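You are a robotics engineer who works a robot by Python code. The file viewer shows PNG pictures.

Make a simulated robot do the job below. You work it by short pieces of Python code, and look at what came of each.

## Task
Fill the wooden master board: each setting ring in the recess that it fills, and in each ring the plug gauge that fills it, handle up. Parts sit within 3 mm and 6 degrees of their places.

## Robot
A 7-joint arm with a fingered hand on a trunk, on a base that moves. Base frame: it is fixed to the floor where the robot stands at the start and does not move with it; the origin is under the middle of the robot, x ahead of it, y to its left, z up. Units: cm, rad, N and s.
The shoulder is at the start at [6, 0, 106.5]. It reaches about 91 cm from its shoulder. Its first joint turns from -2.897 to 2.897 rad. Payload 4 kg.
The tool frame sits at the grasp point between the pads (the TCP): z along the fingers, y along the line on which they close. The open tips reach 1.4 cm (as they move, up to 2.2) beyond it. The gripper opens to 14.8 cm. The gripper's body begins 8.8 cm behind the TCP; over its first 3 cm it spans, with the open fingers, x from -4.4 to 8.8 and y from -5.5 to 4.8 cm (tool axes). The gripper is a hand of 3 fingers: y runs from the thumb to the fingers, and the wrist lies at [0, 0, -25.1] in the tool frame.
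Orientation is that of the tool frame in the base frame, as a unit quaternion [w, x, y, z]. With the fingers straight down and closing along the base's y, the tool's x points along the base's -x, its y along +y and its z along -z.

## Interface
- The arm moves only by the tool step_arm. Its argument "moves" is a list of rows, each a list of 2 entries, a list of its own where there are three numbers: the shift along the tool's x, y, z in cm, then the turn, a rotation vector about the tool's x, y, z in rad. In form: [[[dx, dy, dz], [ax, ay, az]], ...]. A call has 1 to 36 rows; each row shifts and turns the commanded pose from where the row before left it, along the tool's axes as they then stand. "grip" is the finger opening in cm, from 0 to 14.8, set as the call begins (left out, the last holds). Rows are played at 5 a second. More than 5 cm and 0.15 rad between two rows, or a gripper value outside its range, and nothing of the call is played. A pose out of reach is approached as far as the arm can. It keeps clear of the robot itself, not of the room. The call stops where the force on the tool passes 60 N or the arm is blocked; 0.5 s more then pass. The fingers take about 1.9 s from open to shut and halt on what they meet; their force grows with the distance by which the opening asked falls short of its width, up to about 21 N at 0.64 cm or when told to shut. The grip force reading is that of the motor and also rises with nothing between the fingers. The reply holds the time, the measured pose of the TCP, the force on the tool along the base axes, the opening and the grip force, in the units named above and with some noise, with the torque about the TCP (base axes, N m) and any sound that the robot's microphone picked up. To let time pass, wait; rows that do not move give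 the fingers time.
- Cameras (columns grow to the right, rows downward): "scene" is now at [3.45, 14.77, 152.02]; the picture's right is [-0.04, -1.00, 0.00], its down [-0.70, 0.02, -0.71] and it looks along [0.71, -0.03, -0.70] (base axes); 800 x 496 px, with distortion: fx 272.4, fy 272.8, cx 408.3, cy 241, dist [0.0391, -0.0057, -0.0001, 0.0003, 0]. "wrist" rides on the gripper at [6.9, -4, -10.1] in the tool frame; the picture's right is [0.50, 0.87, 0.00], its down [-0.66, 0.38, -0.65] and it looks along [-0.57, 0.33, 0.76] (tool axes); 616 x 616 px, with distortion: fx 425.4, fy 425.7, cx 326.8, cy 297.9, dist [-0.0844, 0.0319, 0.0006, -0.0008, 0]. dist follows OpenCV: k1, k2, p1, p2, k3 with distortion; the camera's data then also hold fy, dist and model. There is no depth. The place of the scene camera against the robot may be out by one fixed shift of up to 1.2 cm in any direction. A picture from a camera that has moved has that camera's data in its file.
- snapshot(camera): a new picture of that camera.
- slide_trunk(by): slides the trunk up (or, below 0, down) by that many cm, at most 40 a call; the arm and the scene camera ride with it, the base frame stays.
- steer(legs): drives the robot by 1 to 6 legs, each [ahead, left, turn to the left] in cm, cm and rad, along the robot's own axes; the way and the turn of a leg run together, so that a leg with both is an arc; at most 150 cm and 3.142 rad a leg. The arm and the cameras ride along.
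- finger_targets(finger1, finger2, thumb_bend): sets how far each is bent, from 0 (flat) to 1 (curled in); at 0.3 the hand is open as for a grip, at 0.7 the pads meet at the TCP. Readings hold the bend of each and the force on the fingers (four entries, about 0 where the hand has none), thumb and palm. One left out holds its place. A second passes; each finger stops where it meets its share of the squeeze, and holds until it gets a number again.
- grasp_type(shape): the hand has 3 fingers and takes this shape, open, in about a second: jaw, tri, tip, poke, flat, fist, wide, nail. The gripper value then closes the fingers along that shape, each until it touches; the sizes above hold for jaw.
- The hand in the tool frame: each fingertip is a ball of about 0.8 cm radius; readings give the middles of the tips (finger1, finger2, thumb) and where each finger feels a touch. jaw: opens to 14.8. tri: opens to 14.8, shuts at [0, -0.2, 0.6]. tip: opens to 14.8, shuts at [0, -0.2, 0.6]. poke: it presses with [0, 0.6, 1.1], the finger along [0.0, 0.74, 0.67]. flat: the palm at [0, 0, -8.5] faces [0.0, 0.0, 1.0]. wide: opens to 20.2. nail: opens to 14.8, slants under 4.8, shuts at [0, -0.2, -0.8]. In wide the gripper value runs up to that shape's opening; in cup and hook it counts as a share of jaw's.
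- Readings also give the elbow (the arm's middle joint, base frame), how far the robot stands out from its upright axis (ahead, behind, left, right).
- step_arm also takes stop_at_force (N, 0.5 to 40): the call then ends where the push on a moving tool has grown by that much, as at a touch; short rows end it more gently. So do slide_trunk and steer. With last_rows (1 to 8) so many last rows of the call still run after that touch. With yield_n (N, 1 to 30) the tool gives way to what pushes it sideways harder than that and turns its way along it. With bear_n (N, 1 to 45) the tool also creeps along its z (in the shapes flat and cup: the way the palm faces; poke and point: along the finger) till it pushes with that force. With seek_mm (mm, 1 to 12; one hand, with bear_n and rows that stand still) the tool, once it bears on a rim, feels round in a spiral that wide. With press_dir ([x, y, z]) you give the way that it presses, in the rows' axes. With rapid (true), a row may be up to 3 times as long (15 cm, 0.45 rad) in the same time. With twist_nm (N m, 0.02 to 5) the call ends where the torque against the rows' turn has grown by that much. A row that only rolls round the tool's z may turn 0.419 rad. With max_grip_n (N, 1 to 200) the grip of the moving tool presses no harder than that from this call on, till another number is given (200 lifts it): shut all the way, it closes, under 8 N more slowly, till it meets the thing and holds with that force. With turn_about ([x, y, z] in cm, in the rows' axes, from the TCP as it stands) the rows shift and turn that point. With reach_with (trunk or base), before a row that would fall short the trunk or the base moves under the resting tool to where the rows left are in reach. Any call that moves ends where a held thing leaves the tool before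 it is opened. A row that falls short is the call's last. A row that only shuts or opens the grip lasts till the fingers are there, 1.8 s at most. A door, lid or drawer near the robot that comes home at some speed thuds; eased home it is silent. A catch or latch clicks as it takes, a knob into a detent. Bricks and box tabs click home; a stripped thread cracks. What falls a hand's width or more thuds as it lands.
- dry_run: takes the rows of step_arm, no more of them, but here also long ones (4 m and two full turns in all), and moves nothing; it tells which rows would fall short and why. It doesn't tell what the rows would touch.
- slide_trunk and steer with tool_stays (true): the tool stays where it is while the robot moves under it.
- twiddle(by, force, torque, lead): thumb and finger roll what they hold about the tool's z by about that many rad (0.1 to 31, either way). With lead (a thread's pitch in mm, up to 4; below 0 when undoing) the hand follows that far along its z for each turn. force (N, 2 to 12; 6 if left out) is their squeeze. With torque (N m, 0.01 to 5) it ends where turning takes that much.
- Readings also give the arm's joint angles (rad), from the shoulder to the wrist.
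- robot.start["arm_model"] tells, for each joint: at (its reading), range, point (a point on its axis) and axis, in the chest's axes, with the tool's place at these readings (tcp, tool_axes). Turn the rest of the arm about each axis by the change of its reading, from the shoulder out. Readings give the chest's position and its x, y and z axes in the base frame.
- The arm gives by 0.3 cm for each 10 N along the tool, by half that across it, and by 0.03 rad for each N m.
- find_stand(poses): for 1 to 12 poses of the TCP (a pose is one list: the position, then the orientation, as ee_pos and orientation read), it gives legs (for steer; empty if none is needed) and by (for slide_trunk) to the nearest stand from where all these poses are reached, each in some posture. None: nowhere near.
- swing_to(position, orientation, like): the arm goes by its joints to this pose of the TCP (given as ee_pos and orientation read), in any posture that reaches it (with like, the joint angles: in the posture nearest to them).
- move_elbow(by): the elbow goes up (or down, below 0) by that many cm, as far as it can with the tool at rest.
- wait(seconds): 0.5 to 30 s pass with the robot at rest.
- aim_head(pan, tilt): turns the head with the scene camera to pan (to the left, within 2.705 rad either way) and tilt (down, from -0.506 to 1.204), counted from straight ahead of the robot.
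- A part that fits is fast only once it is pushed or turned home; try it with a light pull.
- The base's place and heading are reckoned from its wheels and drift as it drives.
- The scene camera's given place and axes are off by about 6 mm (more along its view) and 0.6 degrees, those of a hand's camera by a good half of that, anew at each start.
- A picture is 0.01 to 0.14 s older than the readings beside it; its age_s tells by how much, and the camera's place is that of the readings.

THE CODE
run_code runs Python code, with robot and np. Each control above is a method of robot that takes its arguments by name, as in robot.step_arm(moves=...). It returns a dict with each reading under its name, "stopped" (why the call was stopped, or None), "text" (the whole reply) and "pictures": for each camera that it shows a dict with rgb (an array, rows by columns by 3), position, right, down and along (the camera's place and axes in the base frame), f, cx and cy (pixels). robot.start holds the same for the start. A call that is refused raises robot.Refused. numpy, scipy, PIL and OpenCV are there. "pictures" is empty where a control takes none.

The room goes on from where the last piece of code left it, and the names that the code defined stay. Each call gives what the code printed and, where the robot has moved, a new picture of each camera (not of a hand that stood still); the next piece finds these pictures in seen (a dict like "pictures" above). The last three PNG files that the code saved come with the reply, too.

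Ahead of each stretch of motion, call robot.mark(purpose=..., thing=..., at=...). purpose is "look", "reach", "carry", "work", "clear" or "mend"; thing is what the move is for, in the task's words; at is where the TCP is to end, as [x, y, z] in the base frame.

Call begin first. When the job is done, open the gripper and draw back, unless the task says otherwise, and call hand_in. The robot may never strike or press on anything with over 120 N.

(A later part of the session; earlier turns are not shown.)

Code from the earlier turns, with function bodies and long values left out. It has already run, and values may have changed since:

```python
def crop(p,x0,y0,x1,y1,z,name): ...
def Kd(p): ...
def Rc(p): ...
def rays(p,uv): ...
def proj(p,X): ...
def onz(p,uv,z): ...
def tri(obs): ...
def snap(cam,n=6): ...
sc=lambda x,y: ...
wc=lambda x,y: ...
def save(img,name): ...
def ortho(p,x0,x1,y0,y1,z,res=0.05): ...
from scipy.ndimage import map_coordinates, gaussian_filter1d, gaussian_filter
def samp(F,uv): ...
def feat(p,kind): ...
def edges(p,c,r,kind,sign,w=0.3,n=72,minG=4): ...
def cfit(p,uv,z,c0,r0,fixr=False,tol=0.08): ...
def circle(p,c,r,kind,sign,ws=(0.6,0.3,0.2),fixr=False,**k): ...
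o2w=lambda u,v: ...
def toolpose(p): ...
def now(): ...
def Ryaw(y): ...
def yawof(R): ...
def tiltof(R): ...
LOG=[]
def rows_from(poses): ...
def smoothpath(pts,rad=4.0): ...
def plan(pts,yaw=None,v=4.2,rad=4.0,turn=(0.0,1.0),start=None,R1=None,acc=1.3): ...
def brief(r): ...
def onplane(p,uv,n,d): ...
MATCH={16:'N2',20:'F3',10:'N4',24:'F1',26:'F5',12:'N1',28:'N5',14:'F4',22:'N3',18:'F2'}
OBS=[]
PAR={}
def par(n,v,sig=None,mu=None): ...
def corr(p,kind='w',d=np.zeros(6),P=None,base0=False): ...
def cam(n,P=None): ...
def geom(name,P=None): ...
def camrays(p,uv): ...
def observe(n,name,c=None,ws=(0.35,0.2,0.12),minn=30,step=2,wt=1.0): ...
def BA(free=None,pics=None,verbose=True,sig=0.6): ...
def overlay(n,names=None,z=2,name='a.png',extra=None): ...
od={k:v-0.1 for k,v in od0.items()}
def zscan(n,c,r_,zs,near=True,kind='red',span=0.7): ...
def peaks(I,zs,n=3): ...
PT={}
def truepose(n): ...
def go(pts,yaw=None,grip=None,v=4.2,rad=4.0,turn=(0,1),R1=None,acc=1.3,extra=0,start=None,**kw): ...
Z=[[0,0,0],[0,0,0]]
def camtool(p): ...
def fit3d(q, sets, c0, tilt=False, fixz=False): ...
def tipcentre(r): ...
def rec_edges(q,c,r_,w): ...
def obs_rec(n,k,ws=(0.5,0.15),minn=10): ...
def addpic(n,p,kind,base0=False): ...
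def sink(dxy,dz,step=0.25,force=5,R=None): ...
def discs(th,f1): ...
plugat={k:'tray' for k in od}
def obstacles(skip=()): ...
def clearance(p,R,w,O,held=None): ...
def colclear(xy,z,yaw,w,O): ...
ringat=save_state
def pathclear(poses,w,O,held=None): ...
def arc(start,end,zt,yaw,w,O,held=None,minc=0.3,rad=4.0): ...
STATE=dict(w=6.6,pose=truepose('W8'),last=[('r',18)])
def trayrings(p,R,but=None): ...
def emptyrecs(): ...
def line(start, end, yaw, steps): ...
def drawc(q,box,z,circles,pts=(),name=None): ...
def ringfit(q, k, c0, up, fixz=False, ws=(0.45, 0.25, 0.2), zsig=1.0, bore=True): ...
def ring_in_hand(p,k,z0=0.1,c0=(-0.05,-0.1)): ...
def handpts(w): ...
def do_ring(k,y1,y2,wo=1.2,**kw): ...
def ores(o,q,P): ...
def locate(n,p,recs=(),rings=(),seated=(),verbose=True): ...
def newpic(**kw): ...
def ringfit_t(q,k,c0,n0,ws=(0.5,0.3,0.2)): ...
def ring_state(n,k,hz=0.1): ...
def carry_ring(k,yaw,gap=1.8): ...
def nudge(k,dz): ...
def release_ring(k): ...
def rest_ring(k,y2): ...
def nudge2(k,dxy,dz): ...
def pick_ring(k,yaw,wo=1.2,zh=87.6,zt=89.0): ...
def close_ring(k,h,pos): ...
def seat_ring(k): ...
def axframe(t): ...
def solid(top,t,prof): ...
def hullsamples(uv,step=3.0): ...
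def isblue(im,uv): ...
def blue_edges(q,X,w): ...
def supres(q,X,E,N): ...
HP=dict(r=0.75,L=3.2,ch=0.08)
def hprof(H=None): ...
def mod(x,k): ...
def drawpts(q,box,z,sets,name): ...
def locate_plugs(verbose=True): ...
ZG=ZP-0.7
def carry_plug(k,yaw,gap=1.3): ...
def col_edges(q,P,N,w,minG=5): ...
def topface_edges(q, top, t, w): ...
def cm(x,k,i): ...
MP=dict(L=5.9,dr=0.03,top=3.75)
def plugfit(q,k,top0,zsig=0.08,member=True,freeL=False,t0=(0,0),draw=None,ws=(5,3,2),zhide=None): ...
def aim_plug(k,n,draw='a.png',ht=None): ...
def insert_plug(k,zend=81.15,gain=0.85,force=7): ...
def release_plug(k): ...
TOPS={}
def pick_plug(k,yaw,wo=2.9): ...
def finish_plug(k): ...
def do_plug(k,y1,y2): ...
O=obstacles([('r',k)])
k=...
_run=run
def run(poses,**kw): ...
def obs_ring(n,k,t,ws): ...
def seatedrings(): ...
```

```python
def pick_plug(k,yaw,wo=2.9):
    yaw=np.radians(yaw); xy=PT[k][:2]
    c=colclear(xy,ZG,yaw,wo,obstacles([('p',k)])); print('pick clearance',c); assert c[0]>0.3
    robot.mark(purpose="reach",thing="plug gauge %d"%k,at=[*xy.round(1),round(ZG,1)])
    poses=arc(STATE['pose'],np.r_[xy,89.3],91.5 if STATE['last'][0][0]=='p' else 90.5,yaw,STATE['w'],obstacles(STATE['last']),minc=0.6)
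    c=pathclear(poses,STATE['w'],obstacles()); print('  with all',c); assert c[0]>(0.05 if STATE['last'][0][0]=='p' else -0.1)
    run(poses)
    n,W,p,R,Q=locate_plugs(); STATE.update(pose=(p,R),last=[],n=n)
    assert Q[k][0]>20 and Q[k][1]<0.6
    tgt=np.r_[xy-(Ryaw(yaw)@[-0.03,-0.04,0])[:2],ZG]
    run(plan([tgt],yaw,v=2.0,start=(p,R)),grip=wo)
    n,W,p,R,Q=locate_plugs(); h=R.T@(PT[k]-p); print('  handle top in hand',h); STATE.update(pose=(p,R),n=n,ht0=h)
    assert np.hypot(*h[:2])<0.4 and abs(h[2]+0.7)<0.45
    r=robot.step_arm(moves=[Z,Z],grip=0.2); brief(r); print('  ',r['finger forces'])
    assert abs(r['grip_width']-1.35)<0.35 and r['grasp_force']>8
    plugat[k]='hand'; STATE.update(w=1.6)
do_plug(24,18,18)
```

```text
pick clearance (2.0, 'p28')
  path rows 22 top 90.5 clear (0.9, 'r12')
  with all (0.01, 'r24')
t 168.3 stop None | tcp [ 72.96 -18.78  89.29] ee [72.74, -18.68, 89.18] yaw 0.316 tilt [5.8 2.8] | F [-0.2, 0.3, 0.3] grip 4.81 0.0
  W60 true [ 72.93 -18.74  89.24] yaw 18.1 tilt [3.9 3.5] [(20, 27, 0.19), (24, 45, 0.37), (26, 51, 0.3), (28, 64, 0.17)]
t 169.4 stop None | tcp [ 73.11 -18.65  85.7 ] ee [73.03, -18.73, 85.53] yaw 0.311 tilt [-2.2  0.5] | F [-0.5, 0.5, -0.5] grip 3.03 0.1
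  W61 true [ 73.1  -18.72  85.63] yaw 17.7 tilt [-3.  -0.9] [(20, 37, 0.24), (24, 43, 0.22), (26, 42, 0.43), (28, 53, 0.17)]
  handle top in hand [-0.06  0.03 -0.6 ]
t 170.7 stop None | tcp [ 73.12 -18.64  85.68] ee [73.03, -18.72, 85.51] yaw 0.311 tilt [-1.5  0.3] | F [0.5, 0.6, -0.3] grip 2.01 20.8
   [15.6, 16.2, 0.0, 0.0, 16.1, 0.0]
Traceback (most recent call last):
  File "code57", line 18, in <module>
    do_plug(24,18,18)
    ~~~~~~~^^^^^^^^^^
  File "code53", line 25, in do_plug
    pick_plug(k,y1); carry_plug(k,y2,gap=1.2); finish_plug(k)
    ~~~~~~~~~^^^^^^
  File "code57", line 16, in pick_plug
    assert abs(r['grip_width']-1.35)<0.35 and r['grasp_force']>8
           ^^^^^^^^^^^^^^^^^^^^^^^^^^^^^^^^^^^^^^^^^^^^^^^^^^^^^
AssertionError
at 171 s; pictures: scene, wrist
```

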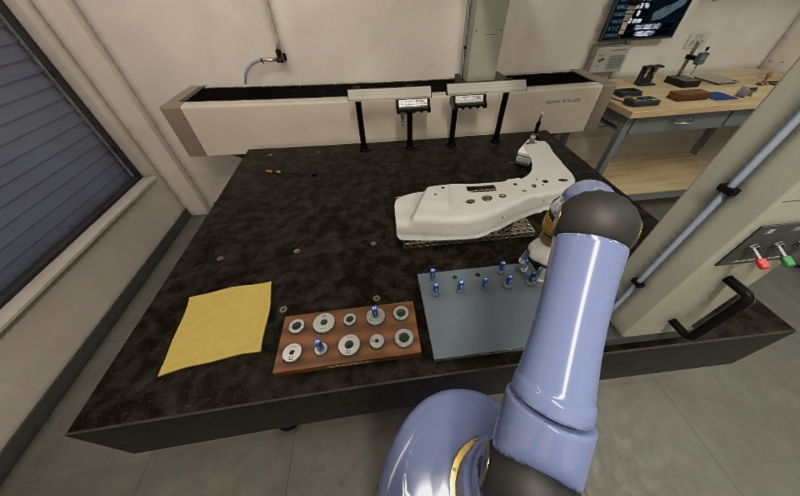

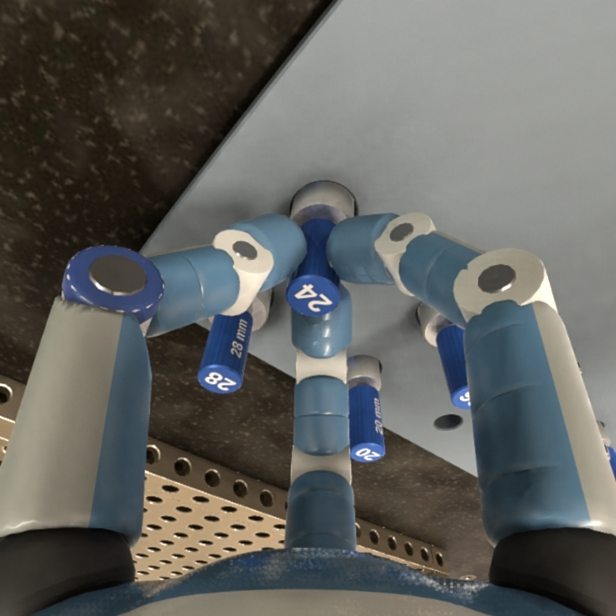

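```python
r=LOG[-1][0]; print(r['fingertips'],r['touch'],r['bend'],r['wrist_torque'],tipcentre(r))
n,W,p,R,Q=locate_plugs()
top,t,b,v=plugfit(cam(n),24,PT[24],member=False,zsig=0.15,ws=(10,6,3,2),draw='a.png'); print(R.T@(top-p),b,PT[24])
crop(W,220,160,420,380,6,'b.png')
```

```text
[[1.01, 0.57, 0.28], [-1.1, 0.73, 0.32], [-0.01, -1.39, 0.4]] [[0.65, 0.29, 0.21], [-0.68, 0.35, 0.34], [-0.07, -0.81, 0.33]] [0.7, 0.69, 0.65] [0.01, 0.0, 0.01] [-0.1 -0.1  1.3]
  W62 true [ 73.18 -18.68  85.54] yaw 17.8 tilt [-1.  -0.2] [(20, 39, 0.31), (26, 18, 0.22), (28, 43, 0.16)]
  plug top [ 73.51 -18.75  86.2 ] tilt [ 1.64 -0.67] L 5.86 dr 0.030 n 34 21 0 res 0.18 sd 
[-0.29 -0.16 -0.66] [ 73.34 -18.68  80.34] [ 73.15 -18.67  86.23]
at 171 s; pictures: a.png, b.png
```

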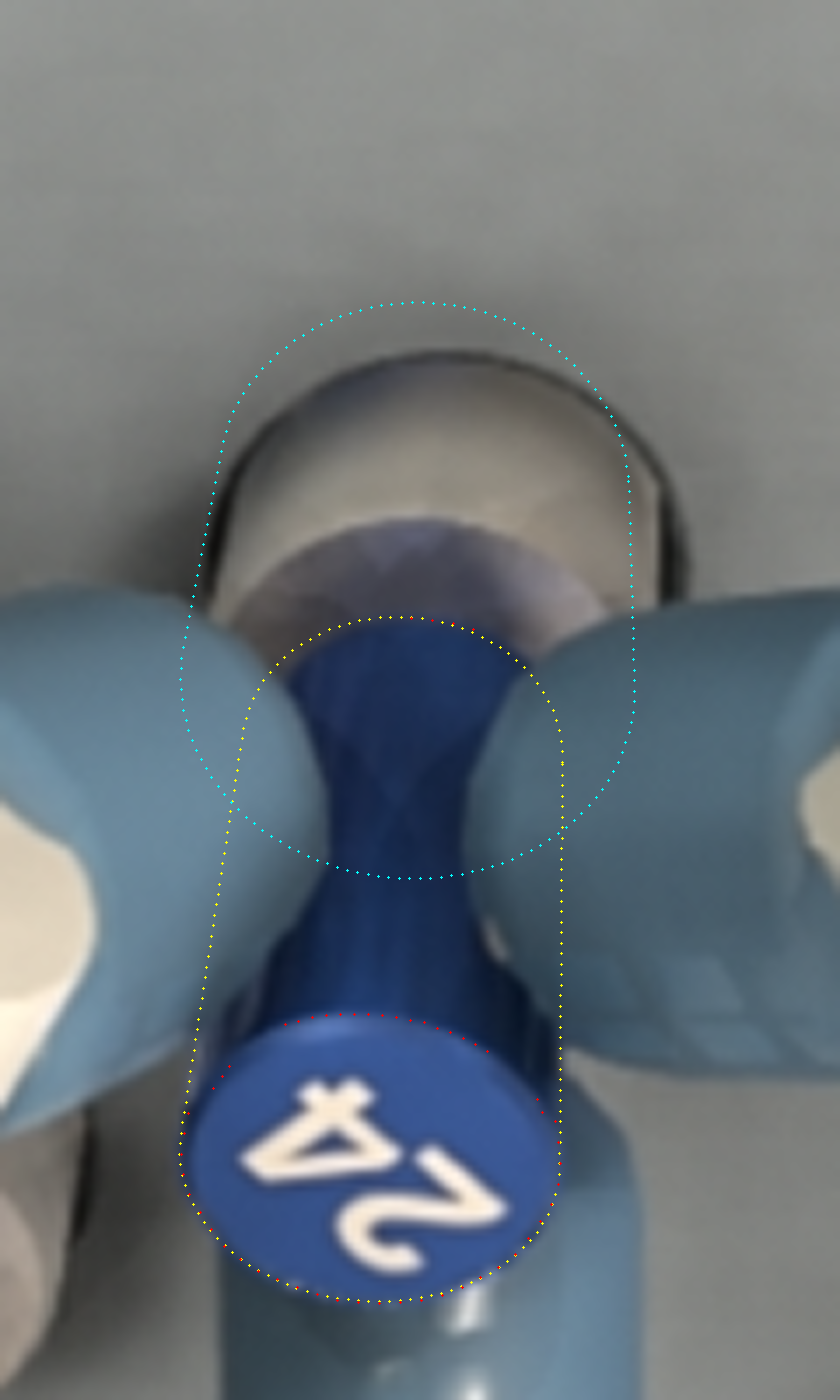

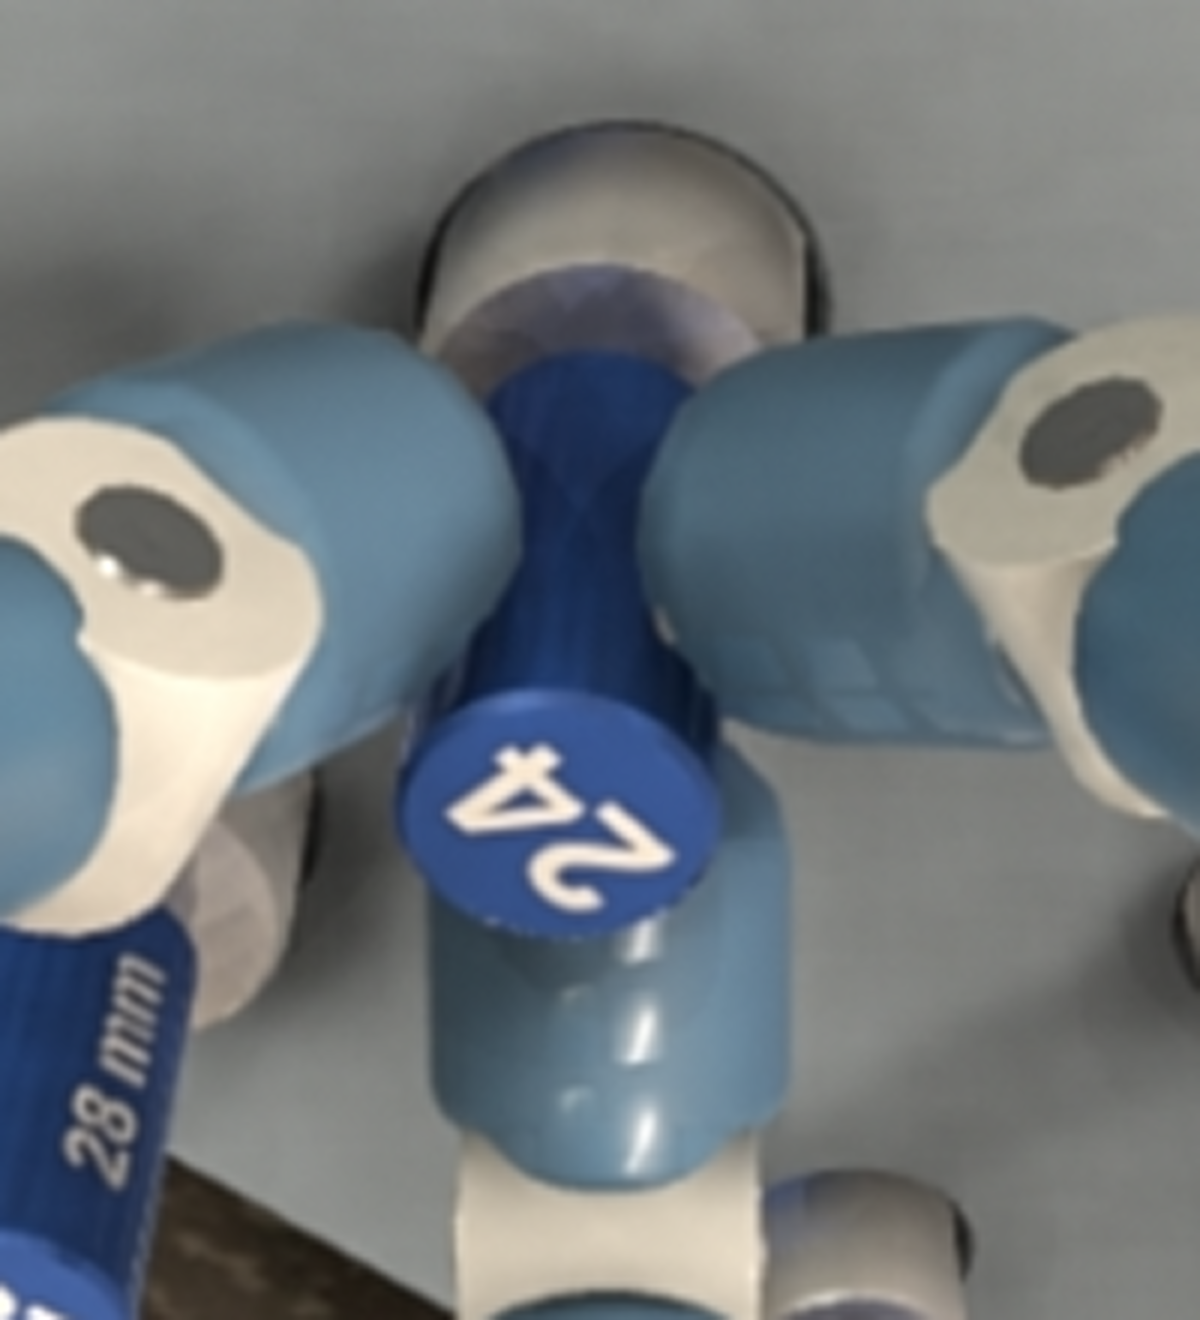

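```python
plugat[24]='hand'; STATE.update(w=1.6,pose=(p,R),ht0=R.T@(top-p))
carry_plug(24,18,gap=1.4)
def plugfit2(q,k,top0,zsig=0.1,draw=None):
    # coarse search over the lean first, then the fine fit
    import io,contextlib
    with contextlib.redirect_stdout(io.StringIO()):
        top,t,b,v=plugfit(q,k,top0,zsig=zsig,member=False,ws=(10,6,3))
    im=gaussian_filter(np.asarray(q['rgb'],np.float32),(0.8,0.8,0)); best=None
    for tx in np.radians(np.arange(-6,6.1,0.5)):
        for ty in np.radians(np.arange(-6,6.1,0.5)):
            X=solid(top,[tx,ty],[(MP['top'],k/20-MP['dr']),(MP['L'],k/20-MP['dr'])]); P,N=hullsamples(proj(q,X),2.0)
            hb=proj(q,solid(top,[tx,ty],[(HP['L'],HP['r'])])); m=(P[:,1]<hb[:,1].min())
            d=np.sqrt(sum((samp(im[...,c],P[m]+N[m]*1.2)-samp(im[...,c],P[m]-N[m]*1.2))**2 for c in range(3))/3)
            sc_=np.minimum(d,35).mean()-0.6*np.degrees(np.hypot(tx-t[0],ty-t[1]))
            if best is None or sc_>best[0]: best=(sc_,tx,ty)
    print('  handle-only tilt',np.degrees(t),'search',np.degrees(best[1:]),round(best[0],1))
    return plugfit(q,k,np.r_[top[:2]+(top0[2]-top[2])*((top-q['position'])[:2]/(top-q['position'])[2]),top0[2]],zsig=zsig,t0=best[1:],draw=draw,ws=(2,2.5,2,2))
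def aim_plug(k,n,draw='a.png',ht=None):
    p,R=truepose(n); q=cam(n)
    top,t,b,v=plugfit2(q,k,p+R@(STATE['ht0']-[0,0,0.05] if ht is None else ht),draw=draw)
    f=ringfit(q,k,np.r_[PAR['s%d'%k],PAR['zs']],1,fixz=True,ws=(0.25,0.2)); hole=f[0][:2] if f and f[2]>60 else PAR['s%d'%k]
    print('  end',b,'bore',hole,'map',PAR['s%d'%k],'off',b[:2]-hole,'top in hand',R.T@(top-p))
    STATE.update(pose=(p,R),hb=R.T@(b-p),ht=R.T@(top-p),ax=R.T@axframe(t)[:,2],hole=hole,n=n)
    return top,t,b
top,t,b=aim_plug(24,STATE['n'])
```

```text
place clearance (1.84, 'r24')
  path rows 22 top 93.5 clear (0.86, 'p14')
t 175.6 stop None | tcp [60.81 51.42 89.9 ] ee [60.62, 51.49, 89.98] yaw 0.311 tilt [-2.1 -2.3] | F [0.4, -0.2, -0.3] grip 1.9 20.9
   [14.8, 16.9, 0.0, 0.1, 17.2, 0.0] [[0.9, 0.46, 0.33], [-1.1, 0.62, 0.29], [-0.01, -1.39, 0.4]]
  W63 true [60.91 51.35 89.92] yaw 17.8 tilt [-1.7 -2.1] rms 0.25 [('so24', 42), ('si24', 18), ('so12', 30), ('si12', 24), ('so18', 32), ('si18', 24)]
  handle-only tilt [ 2.05 -1.56] search [ 3.  -1.5] 29.0
  plug top [61.28 51.24 90.59] tilt [ 2.31 -1.76] L 5.86 dr 0.027 n 43 21 76 res 0.09 sd 
  end [61.04 51.42 84.74] bore [60.99 51.21] map [60.98 51.22] off [0.06 0.21] top in hand [-0.32 -0.21 -0.67]
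at 176 s; pictures: scene, wrist, a.png
```

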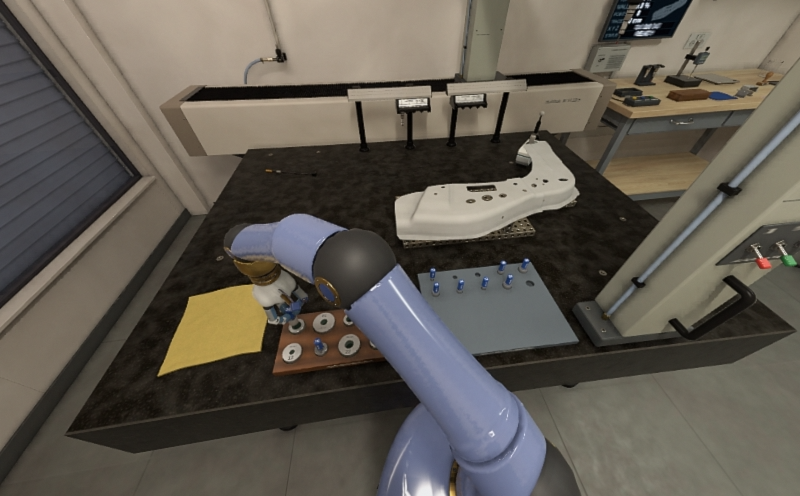

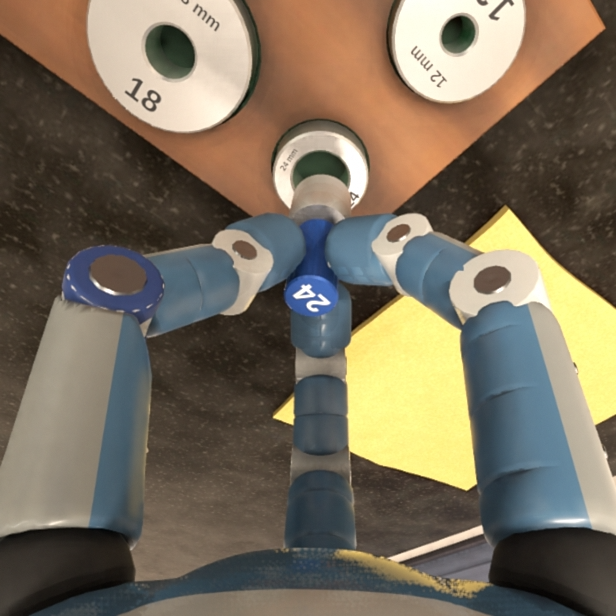

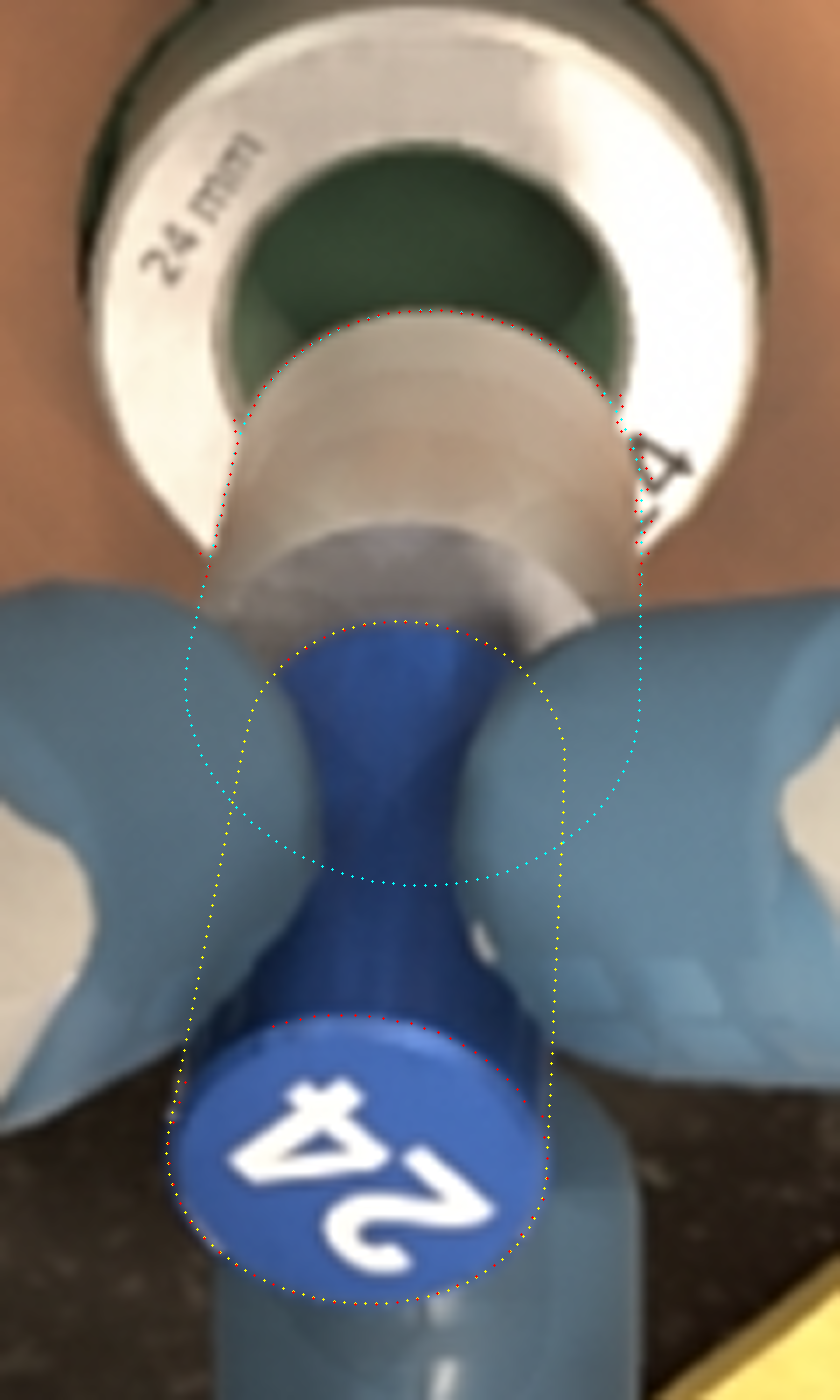

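```python
top,t,b=insert_plug(24,gain=0.95,zend=81.2)
if top[2]<87.5: release_plug(24)
else: print('NOT IN')
```

```text
t 178.1 stop None | tcp [60.74 51.23 86.44] ee [60.53, 51.1, 86.52] yaw 0.311 tilt [ 37.8 -31.9] | F [0.1, 0.2, -0.6] grip 1.9 20.6
  torque [0.0, -0.02, -0.02] [14.2, 17.2, 0.1, 0.1, 18.2, 0.1]
  W64 true [60.67 51.22 86.46] yaw 17.9 tilt [ 38.6 -31.5] rms 0.49 [('so24', 20), ('si24', 10), ('so12', 34), ('si12', 24), ('so18', 35), ('si18', 24)]
  plug top [61.05 51.11 87.11] tilt [-0.25 -0.05] L 5.86 dr 0.030 n 37 21 0 res 0.10 sd 
  end [61.08 51.12 81.25] off [ 0.09 -0.09] top in hand [-0.35 -0.24 -0.62]
t 179.6 stop None | tcp [60.74 51.23 86.42] ee [60.53, 51.1, 86.5] yaw 0.311 tilt [ 37.9 -32.6] | F [-0.4, 0.1, 0.3] grip 2.87 0.0
  W65 true [60.67 51.24 86.45] yaw 17.9 tilt [ 40.1 -31.7] rms 0.49 [('so24', 23), ('si24', 19), ('so12', 34), ('si12', 24), ('so18', 35), ('si18', 24)]
  plug top [61.   51.16 87.11] tilt [-0.14 -0.31] L 5.86 dr 0.030 n 42 21 0 res 0.08 sd 
  top over board 5.10 off recess [ 0.02 -0.05]
at 180 s; pictures: scene, wrist
```

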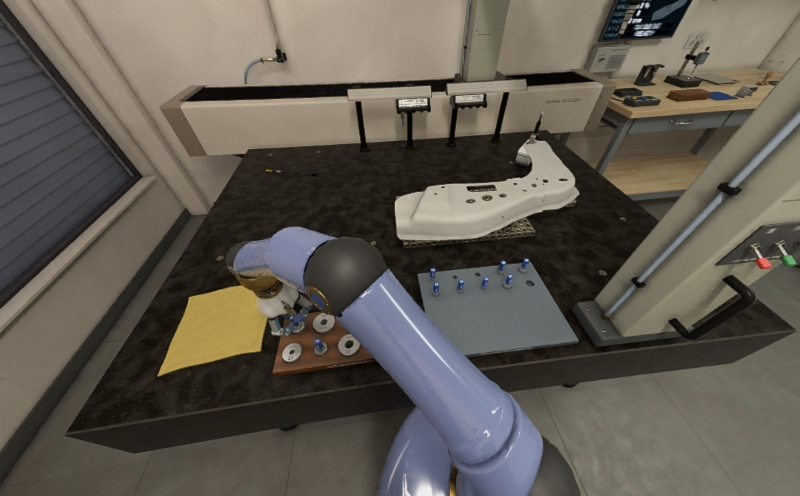

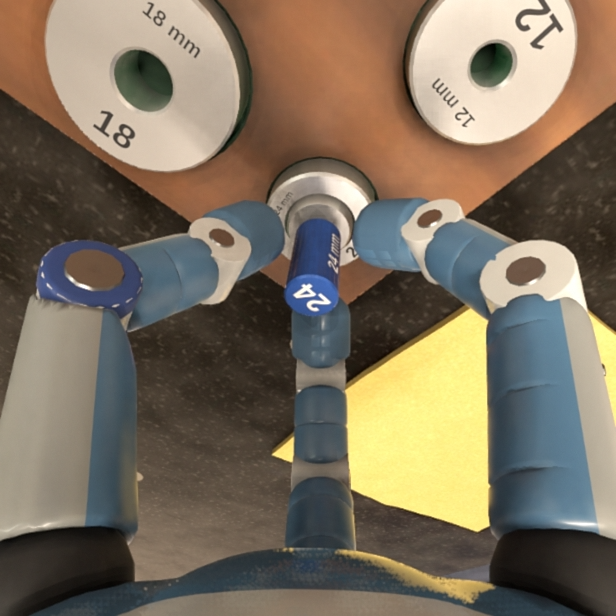

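```python
PAR['s24']=TOPS[24][:2].copy()
def pick_plug(k,yaw,wo=2.9):
    yaw=np.radians(yaw); xy=PT[k][:2]
    c=colclear(xy,ZG,yaw,wo,obstacles([('p',k)])); print('pick clearance',c); assert c[0]>0.3
    robot.mark(purpose="reach",thing="plug gauge %d"%k,at=[*xy.round(1),round(ZG,1)])
    poses=arc(STATE['pose'],np.r_[xy,89.3],91.7,yaw,STATE['w'],obstacles(STATE['last']),minc=0.6)
    c=pathclear(poses,STATE['w'],obstacles()); print('  with all',c); assert c[0]>0.0
    run(poses)
    n,W,p,R,Q=locate_plugs(); STATE.update(pose=(p,R),last=[],n=n)
    assert Q[k][0]>20 and Q[k][1]<0.6
    tgt=np.r_[xy-(Ryaw(yaw)@[-0.06,-0.07,0])[:2],ZG-0.05]
    run(plan([tgt],yaw,v=2.0,start=(p,R)),grip=wo)
    n,W,p,R,Q=locate_plugs(); h=R.T@(PT[k]-p); print('  handle top in hand',h); STATE.update(pose=(p,R),n=n,ht0=h)
    assert np.hypot(*h[:2])<0.4 and abs(h[2]+0.7)<0.45
    r=robot.step_arm(moves=[Z,Z],grip=0.2); brief(r); tc=tipcentre(r); print('  ',r['finger forces'],tc)
    assert abs(tc[2]-1.28)<0.2 and r['grasp_force']>8
    plugat[k]='hand'; STATE.update(w=1.6)
def release_plug(k):
    p,R=STATE['pose']
    robot.mark(purpose="clear",thing="plug gauge %d"%k,at=[*p[:2].round(1),91])
    r=robot.step_arm(moves=[Z],grip=3.15); brief(r)
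    n,W,p,R=newpic(recs=emptyrecs())
    top,t,b,v=plugfit(cam(n),k,p+R@STATE['ht'],member=False,zsig=0.3,ws=(6,3,2))
    print('  top over board %.2f'%(top[2]-PAR['zb'][0]),'off recess',top[:2]-PAR[MATCH[k]])
    plugat[k]='board'; STATE.update(pose=(p,R),w=3.1,last=[('p',k)],n=n); TOPS[k]=top
    assert top[2]<87.3 and np.degrees(np.linalg.norm(t))<3
    f=ringfit(cam(n),k,np.r_[PAR['s%d'%k],PAR['zs']],1,fixz=True,ws=(0.25,0.2),bore=False)
    if f and f[2]>50 and np.linalg.norm(f[0][:2]-PAR[MATCH[k]])<0.13: PAR['s%d'%k]=f[0][:2].copy()
def finish_plug(k):
    top,t,b=aim_plug(k,STATE['n'])
    assert np.degrees(np.linalg.norm(t))<4.5 and np.linalg.norm(b[:2]-STATE['hole'])<0.7 and b[2]>83.9
    top,t,b=insert_plug(k,gain=0.95,zend=81.2)
    if top[2]<87.5: release_plug(k)
    else: print('NOT IN')
def do_plug(k,y1,y2):
    pick_plug(k,y1); carry_plug(k,y2,gap=1.35); finish_plug(k)
do_plug(12,18,18)
```

```text
pick clearance (2.37, 'p26')
  path rows 18 top 91.7 clear (1.82, 'p12')
  with all (0.18, 'p24')
t 183.6 stop None | tcp [71.98 -3.56 89.23] ee [72.0, -3.54, 89.26] yaw 0.315 tilt [-0.1  3.8] | F [-0.5, 1.0, 0.1] grip 2.86 0.1
  W66 true [72.04 -3.6  89.25] yaw 18.0 tilt [-3.9  5.4] [(20, 78, 0.17), (10, 42, 0.28), (26, 78, 0.22), (12, 46, 0.19), (18, 26, 0.21)]
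t 184.7 stop None | tcp [71.66 -3.36 85.46] ee [71.44, -3.59, 85.46] yaw 0.315 tilt [-0.7 -4.3] | F [-0.1, 0.4, -0.3] grip 2.86 0.1
  W67 true [71.63 -3.47 85.54] yaw 18.0 tilt [-4.  -4.7] [(20, 58, 0.27), (10, 53, 0.24), (26, 96, 0.14), (12, 44, 0.16), (18, 50, 0.26)]
  handle top in hand [-0.18 -0.12 -0.69]
t 186.3 stop None | tcp [71.67 -3.36 85.42] ee [71.44, -3.59, 85.42] yaw 0.315 tilt [-0.  -4.5] | F [-0.1, 0.4, 0.0] grip 1.17 21.1
   [18.7, 18.8, 0.1, 0.0, 19.3, 0.1] [-0.17  0.08  1.31]
place clearance (1.81, 'r12')
  path rows 19 top 93.5 clear (0.89, 'p16')
t 190.6 stop None | tcp [53.51 50.43 89.87] ee [53.42, 50.36, 89.68] yaw 0.314 tilt [ 3.6 -2.3] | F [-0.1, 0.5, -0.7] grip 1.21 20.8
   [17.5, 19.7, 0.0, 0.0, 20.9, 0.0] [[0.97, 0.65, 0.51], [-1.27, 0.79, 0.54], [0.03, -1.24, 0.48]]
  W68 true [53.6  50.49 89.79] yaw 18.0 tilt [ 4.9 -3.4] rms 0.26 [('so16', 35), ('so12', 40), ('si12', 24), ('so18', 48), ('si18', 24)]
  handle-only tilt [0.19 0.68] search [0. 1.] 31.7
  plug top [53.91 50.6  90.63] tilt [-0.03  1.02] L 5.86 dr 0.034 n 39 22 50 res 0.12 sd 
  end [53.92 50.5  84.77] bore [53.62 50.47] map [53.63 50.47] off [0.29 0.03] top in hand [-0.33  0.01 -0.84]
t 193.1 stop None | tcp [53.24 50.36 86.34] ee [53.16, 50.3, 86.21] yaw 0.314 tilt [ 5.5 19.8] | F [1.2, 0.7, -0.4] grip 1.21 21.3
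  torque [0.01, 0.03, -0.01] [17.3, 20.8, 0.0, 0.1, 21.0, 0.0]
  W69 true [53.3  50.35 86.26] yaw 18.0 tilt [ 7.6 19.3] rms 0.37 [('so16', 38), ('so24', 25), ('so12', 24), ('si12', 11), ('so18', 23), ('si18', 24)]
  plug top [53.62 50.4  87.12] tilt [-0.82 -0.84] L 5.86 dr 0.030 n 37 20 0 res 0.10 sd 
  end [53.7  50.49 81.26] off [0.08 0.02] top in hand [-0.33 -0.04 -0.85]
t 194.2 stop None | tcp [53.25 50.36 86.3 ] ee [53.16, 50.3, 86.17] yaw 0.314 tilt [ 5.1 19.1] | F [0.7, -0.1, 0.6] grip 3.16 0.0
  W70 true [53.3  50.36 86.22] yaw 18.0 tilt [ 7.9 18.9] rms 0.34 [('so16', 38), ('so24', 37), ('so12', 25), ('si12', 15), ('so18', 17), ('si18', 17)]
  plug top [53.64 50.51 87.06] tilt [-0.18 -0.24] L 5.86 dr 0.030 n 43 24 0 res 0.07 sd 
  top over board 5.05 off recess [ 0.03 -0.05]
at 194 s; pictures: scene, wrist, a.png
```

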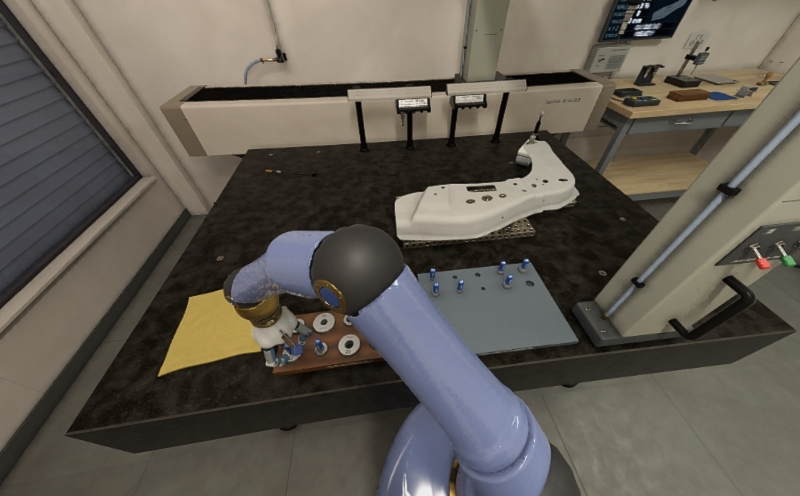

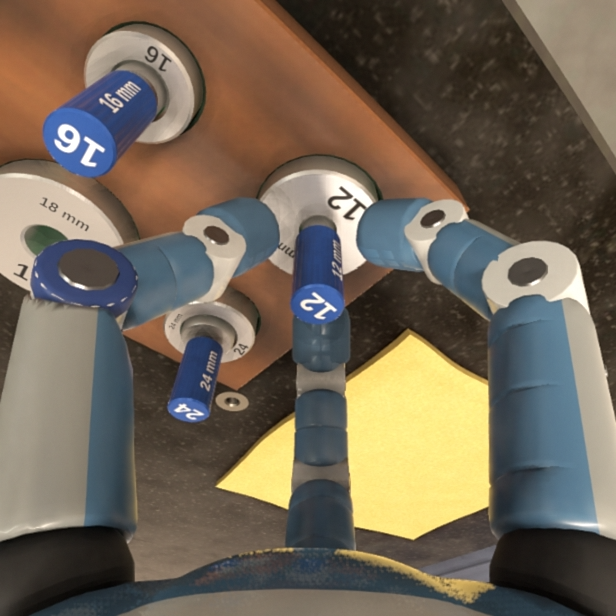

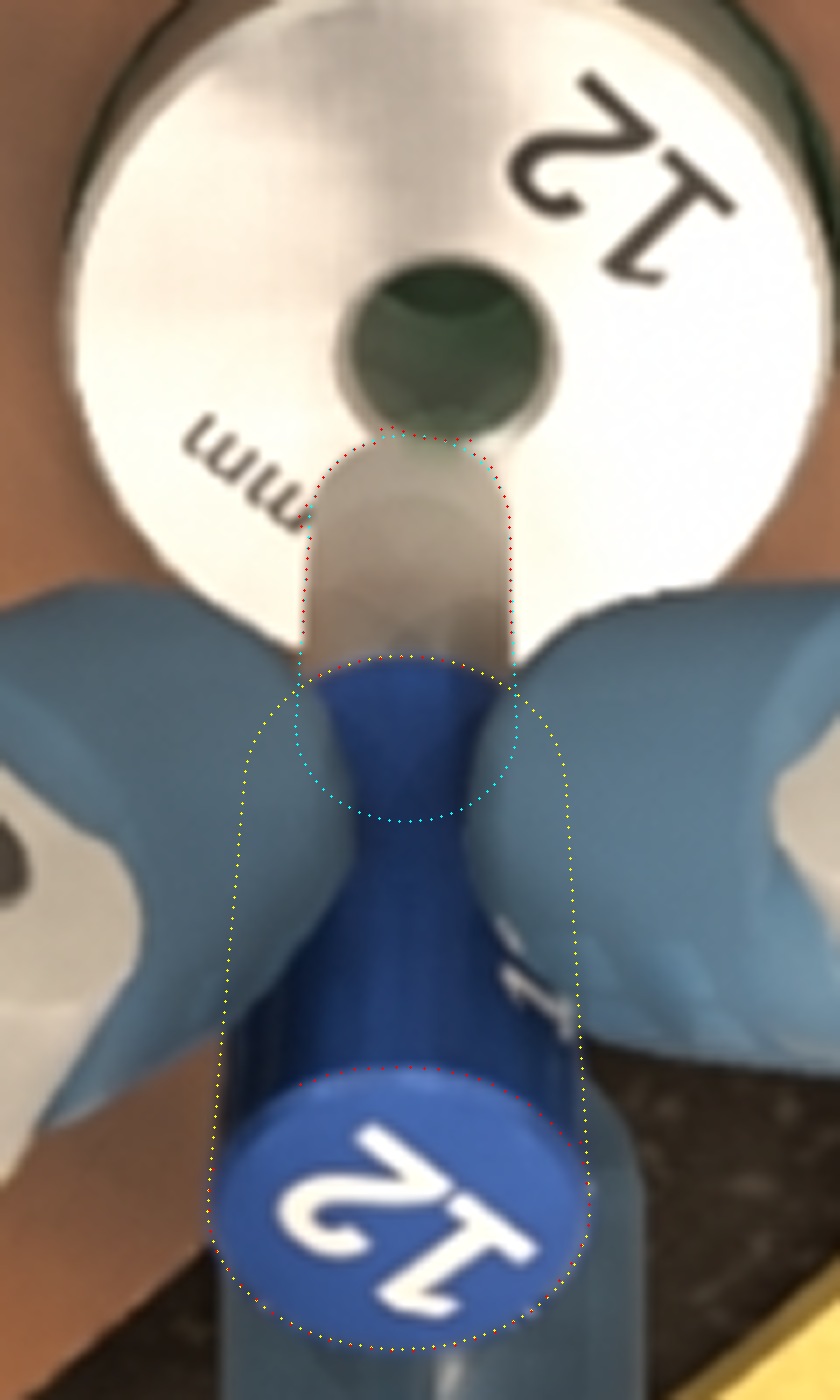

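```python
do_plug(18,18,18)
```

```text
pick clearance (3.87, 'p10')
  path rows 17 top 91.7 clear (1.72, 'p16')
  with all (0.11, 'p12')
t 198.0 stop None | tcp [71.16  4.03 89.43] ee [71.02, 4.14, 89.37] yaw 0.318 tilt [-2.7  3.7] | F [0.0, -0.4, -0.5] grip 3.1 0.1
  W71 true [71.19  3.97 89.44] yaw 18.2 tilt [-2.9  1.4] [(10, 33, 0.23), (22, 34, 0.15), (18, 38, 0.23)]
t 199.2 stop None | tcp [71.14  4.22 85.41] ee [70.99, 4.2, 85.38] yaw 0.308 tilt [-2.3 -5.7] | F [0.6, -0.9, 0.0] grip 2.85 0.1
  W72 true [71.15  4.13 85.52] yaw 17.6 tilt [-2.7 -9.3] [(10, 46, 0.25), (22, 48, 0.28), (18, 34, 0.14)]
  handle top in hand [-0.03 -0.08 -0.72]
t 200.6 stop None | tcp [71.14  4.21 85.42] ee [71.0, 4.19, 85.38] yaw 0.308 tilt [-1.6 -5.9] | F [-0.5, 0.4, -0.1] grip 1.32 20.9
   [18.6, 18.3, 0.0, 0.0, 18.3, 0.0] [ 0.12 -0.    1.34]
place clearance (1.78, 'r18')
  path rows 15 top 93.5 clear (0.98, 'p14')
t 204.2 stop None | tcp [61.42 44.   89.97] ee [61.24, 43.82, 89.86] yaw 0.317 tilt [2.3 6.5] | F [-0.1, 0.0, -0.9] grip 1.33 21.0
   [18.8, 17.9, 0.1, 0.1, 19.4, 0.1] [[1.21, 0.55, 0.56], [-0.95, 0.6, 0.49], [0.03, -1.34, 0.49]]
  W73 true [61.44 43.91 90.03] yaw 18.1 tilt [2.  4.6] rms 0.23 [('so16', 26), ('so20', 45), ('si20', 24), ('so12', 36), ('so18', 32), ('si18', 17)]
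  handle-only tilt [-1.07 -0.63] search [-1.  -0.5] 32.8
  plug top [61.43 43.84 90.92] tilt [-1.09 -0.42] L 5.86 dr 0.033 n 46 23 64 res 0.12 sd 
  end [61.54 43.88 85.06] bore [61.61 43.93] map [61.61 43.94] off [-0.07 -0.05] top in hand [ 0.03 -0.06 -0.89]
t 206.5 stop None | tcp [61.53 44.1  86.22] ee [61.48, 43.99, 86.15] yaw 0.316 tilt [-17.8   0.2] | F [-0.1, 0.4, 0.6] grip 1.34 21.2
  torque [-0.02, -0.01, 0.0] [19.3, 17.8, 0.0, 0.0, 19.6, 0.0]
  W74 true [61.62 44.04 86.18] yaw 18.1 tilt [-18.7  -1.8] rms 0.25 [('so16', 25), ('so20', 47), ('si20', 24), ('so12', 25), ('so18', 26), ('si18', 13)]
  plug top [61.61 43.96 87.1 ] tilt [-0.08 -0.12] L 5.86 dr 0.030 n 43 23 0 res 0.08 sd 
  end [61.62 43.98 81.24] off [0.01 0.04] top in hand [ 0.05 -0.06 -0.92]
t 207.7 stop None | tcp [61.54 44.1  86.19] ee [61.48, 43.99, 86.12] yaw 0.316 tilt [-17.8   0.3] | F [0.4, 0.9, -0.3] grip 3.16 0.1
  W75 true [61.64 44.04 86.14] yaw 18.1 tilt [-19.4  -1.7] rms 0.27 [('so16', 26), ('so20', 47), ('si20', 24), ('so24', 35), ('so18', 27), ('si18', 19)]
  plug top [61.61 43.98 87.1 ] tilt [-0.03 -0.13] L 5.86 dr 0.030 n 47 27 0 res 0.08 sd 
  top over board 5.09 off recess [-0.   -0.04]
at 208 s; pictures: scene, wrist, a.png
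```

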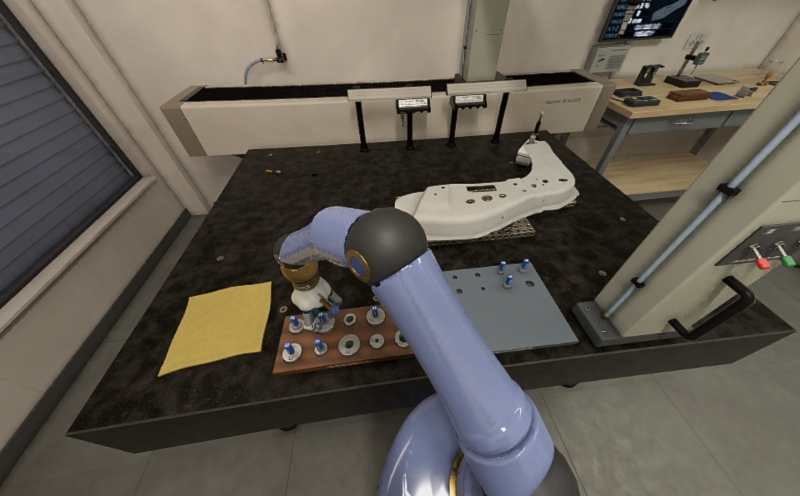

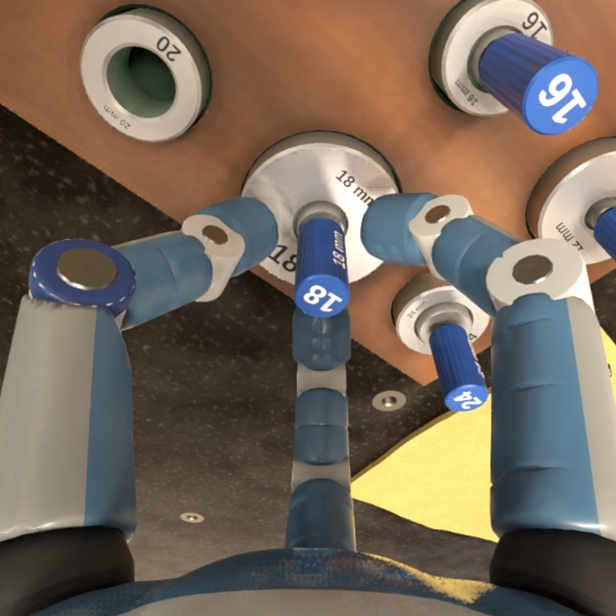

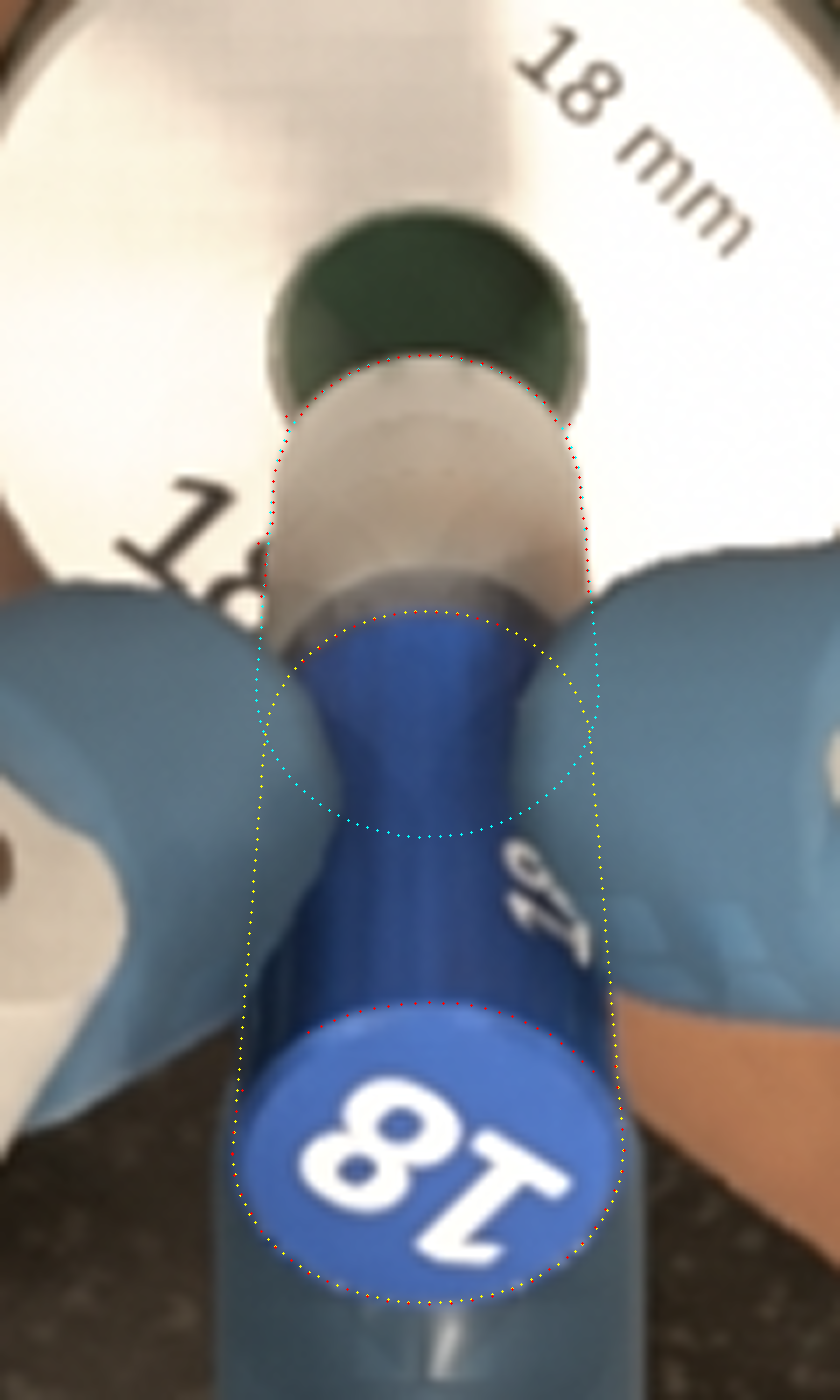

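```python
do_plug(20,8,12)
```

```text
pick clearance (1.16, 'p26')
  path rows 18 top 91.7 clear (1.73, 'r18')
  with all (0.43, 'p18')
t 211.8 stop None | tcp [ 78.2  -10.67  89.33] ee [77.9, -10.73, 89.15] yaw 0.142 tilt [1.9 1.9] | F [0.6, 0.2, 0.4] grip 3.16 0.1
  W76 true [ 78.1  -10.73  89.27] yaw 8.1 tilt [-0.1  2.3] [(20, 49, 0.16), (26, 54, 0.22), (28, 72, 0.2)]
t 212.7 stop None | tcp [ 77.8  -10.47  85.66] ee [77.59, -10.64, 85.52] yaw 0.144 tilt [0.8 2.5] | F [0.8, -0.3, 0.6] grip 2.92 0.0
  W77 true [ 77.91 -10.58  85.63] yaw 8.1 tilt [-2.5  3.2] [(20, 41, 0.29), (26, 74, 0.28), (28, 88, 0.17)]
  handle top in hand [-0.07 -0.04 -0.61]
t 214.1 stop None | tcp [ 77.81 -10.44  85.63] ee [77.6, -10.61, 85.49] yaw 0.144 tilt [1.1 2.2] | F [0.2, -0.2, -0.7] grip 1.33 14.8
   [12.6, 11.9, 0.1, 0.1, 12.6, 0.0] [ 0.02 -0.1   1.29]
place clearance (1.91, 'r20')
  path rows 17 top 93.5 clear (0.81, 'p14')
t 218.1 stop None | tcp [62.05 36.86 89.69] ee [62.09, 36.91, 89.56] yaw 0.210 tilt [ 5.2 -5.7] | F [0.4, -0.3, -0.8] grip 1.39 21.0
   [17.6, 18.6, 0.0, 0.1, 19.6, 0.0] [[1.02, 0.63, 0.52], [-1.09, 0.68, 0.54], [0.01, -1.34, 0.52]]
  W78 true [62.2  37.   89.68] yaw 12.1 tilt [ 4.7 -5.1] rms 0.28 [('so16', 32), ('so20', 40), ('si20', 16), ('so14', 34), ('so22', 27), ('si22', 16)]
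  handle-only tilt [-0.57 -0.04] search [ 0.  -0.5] 28.2
  plug top [62.43 36.96 90.35] tilt [ 0.09 -0.57] L 5.86 dr 0.028 n 39 21 68 res 0.11 sd 
  end [62.42 37.02 84.49] bore [62.25 36.89] map [62.24 36.89] off [0.17 0.12] top in hand [-0.21 -0.1  -0.68]
t 220.2 stop None | tcp [62.09 36.86 86.45] ee [61.92, 36.89, 86.37] yaw 0.209 tilt [  3.2 -13.6] | F [-0.5, 0.2, -0.1] grip 1.39 20.8
  torque [0.01, 0.02, 0.0] [17.3, 19.6, 0.0, 0.0, 19.8, 0.0]
  W79 true [62.07 36.97 86.51] yaw 12.1 tilt [  2.7 -13.6] rms 0.26 [('so16', 25), ('so20', 23), ('si20', 11), ('so14', 39), ('so22', 30), ('si22', 19)]
  plug top [62.32 36.95 87.17] tilt [0.2  0.23] L 5.86 dr 0.030 n 36 21 0 res 0.09 sd 
  end [62.3  36.93 81.31] off [0.05 0.03] top in hand [-0.24 -0.08 -0.66]
t 221.4 stop None | tcp [62.1  36.86 86.42] ee [61.93, 36.9, 86.34] yaw 0.209 tilt [  3.9 -12.9] | F [0.3, 0.4, 0.1] grip 3.25 0.1
  W80 true [62.08 36.99 86.4 ] yaw 12.1 tilt [  2.4 -13.5] rms 0.28 [('so16', 24), ('so20', 31), ('si20', 17), ('so14', 38), ('so22', 30), ('si22', 19)]
  plug top [62.29 36.92 87.1 ] tilt [-0.05  0.01] L 5.86 dr 0.030 n 42 24 0 res 0.09 sd 
  top over board 5.09 off recess [0.05 0.06]
at 221 s; pictures: scene, wrist, a.png
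```

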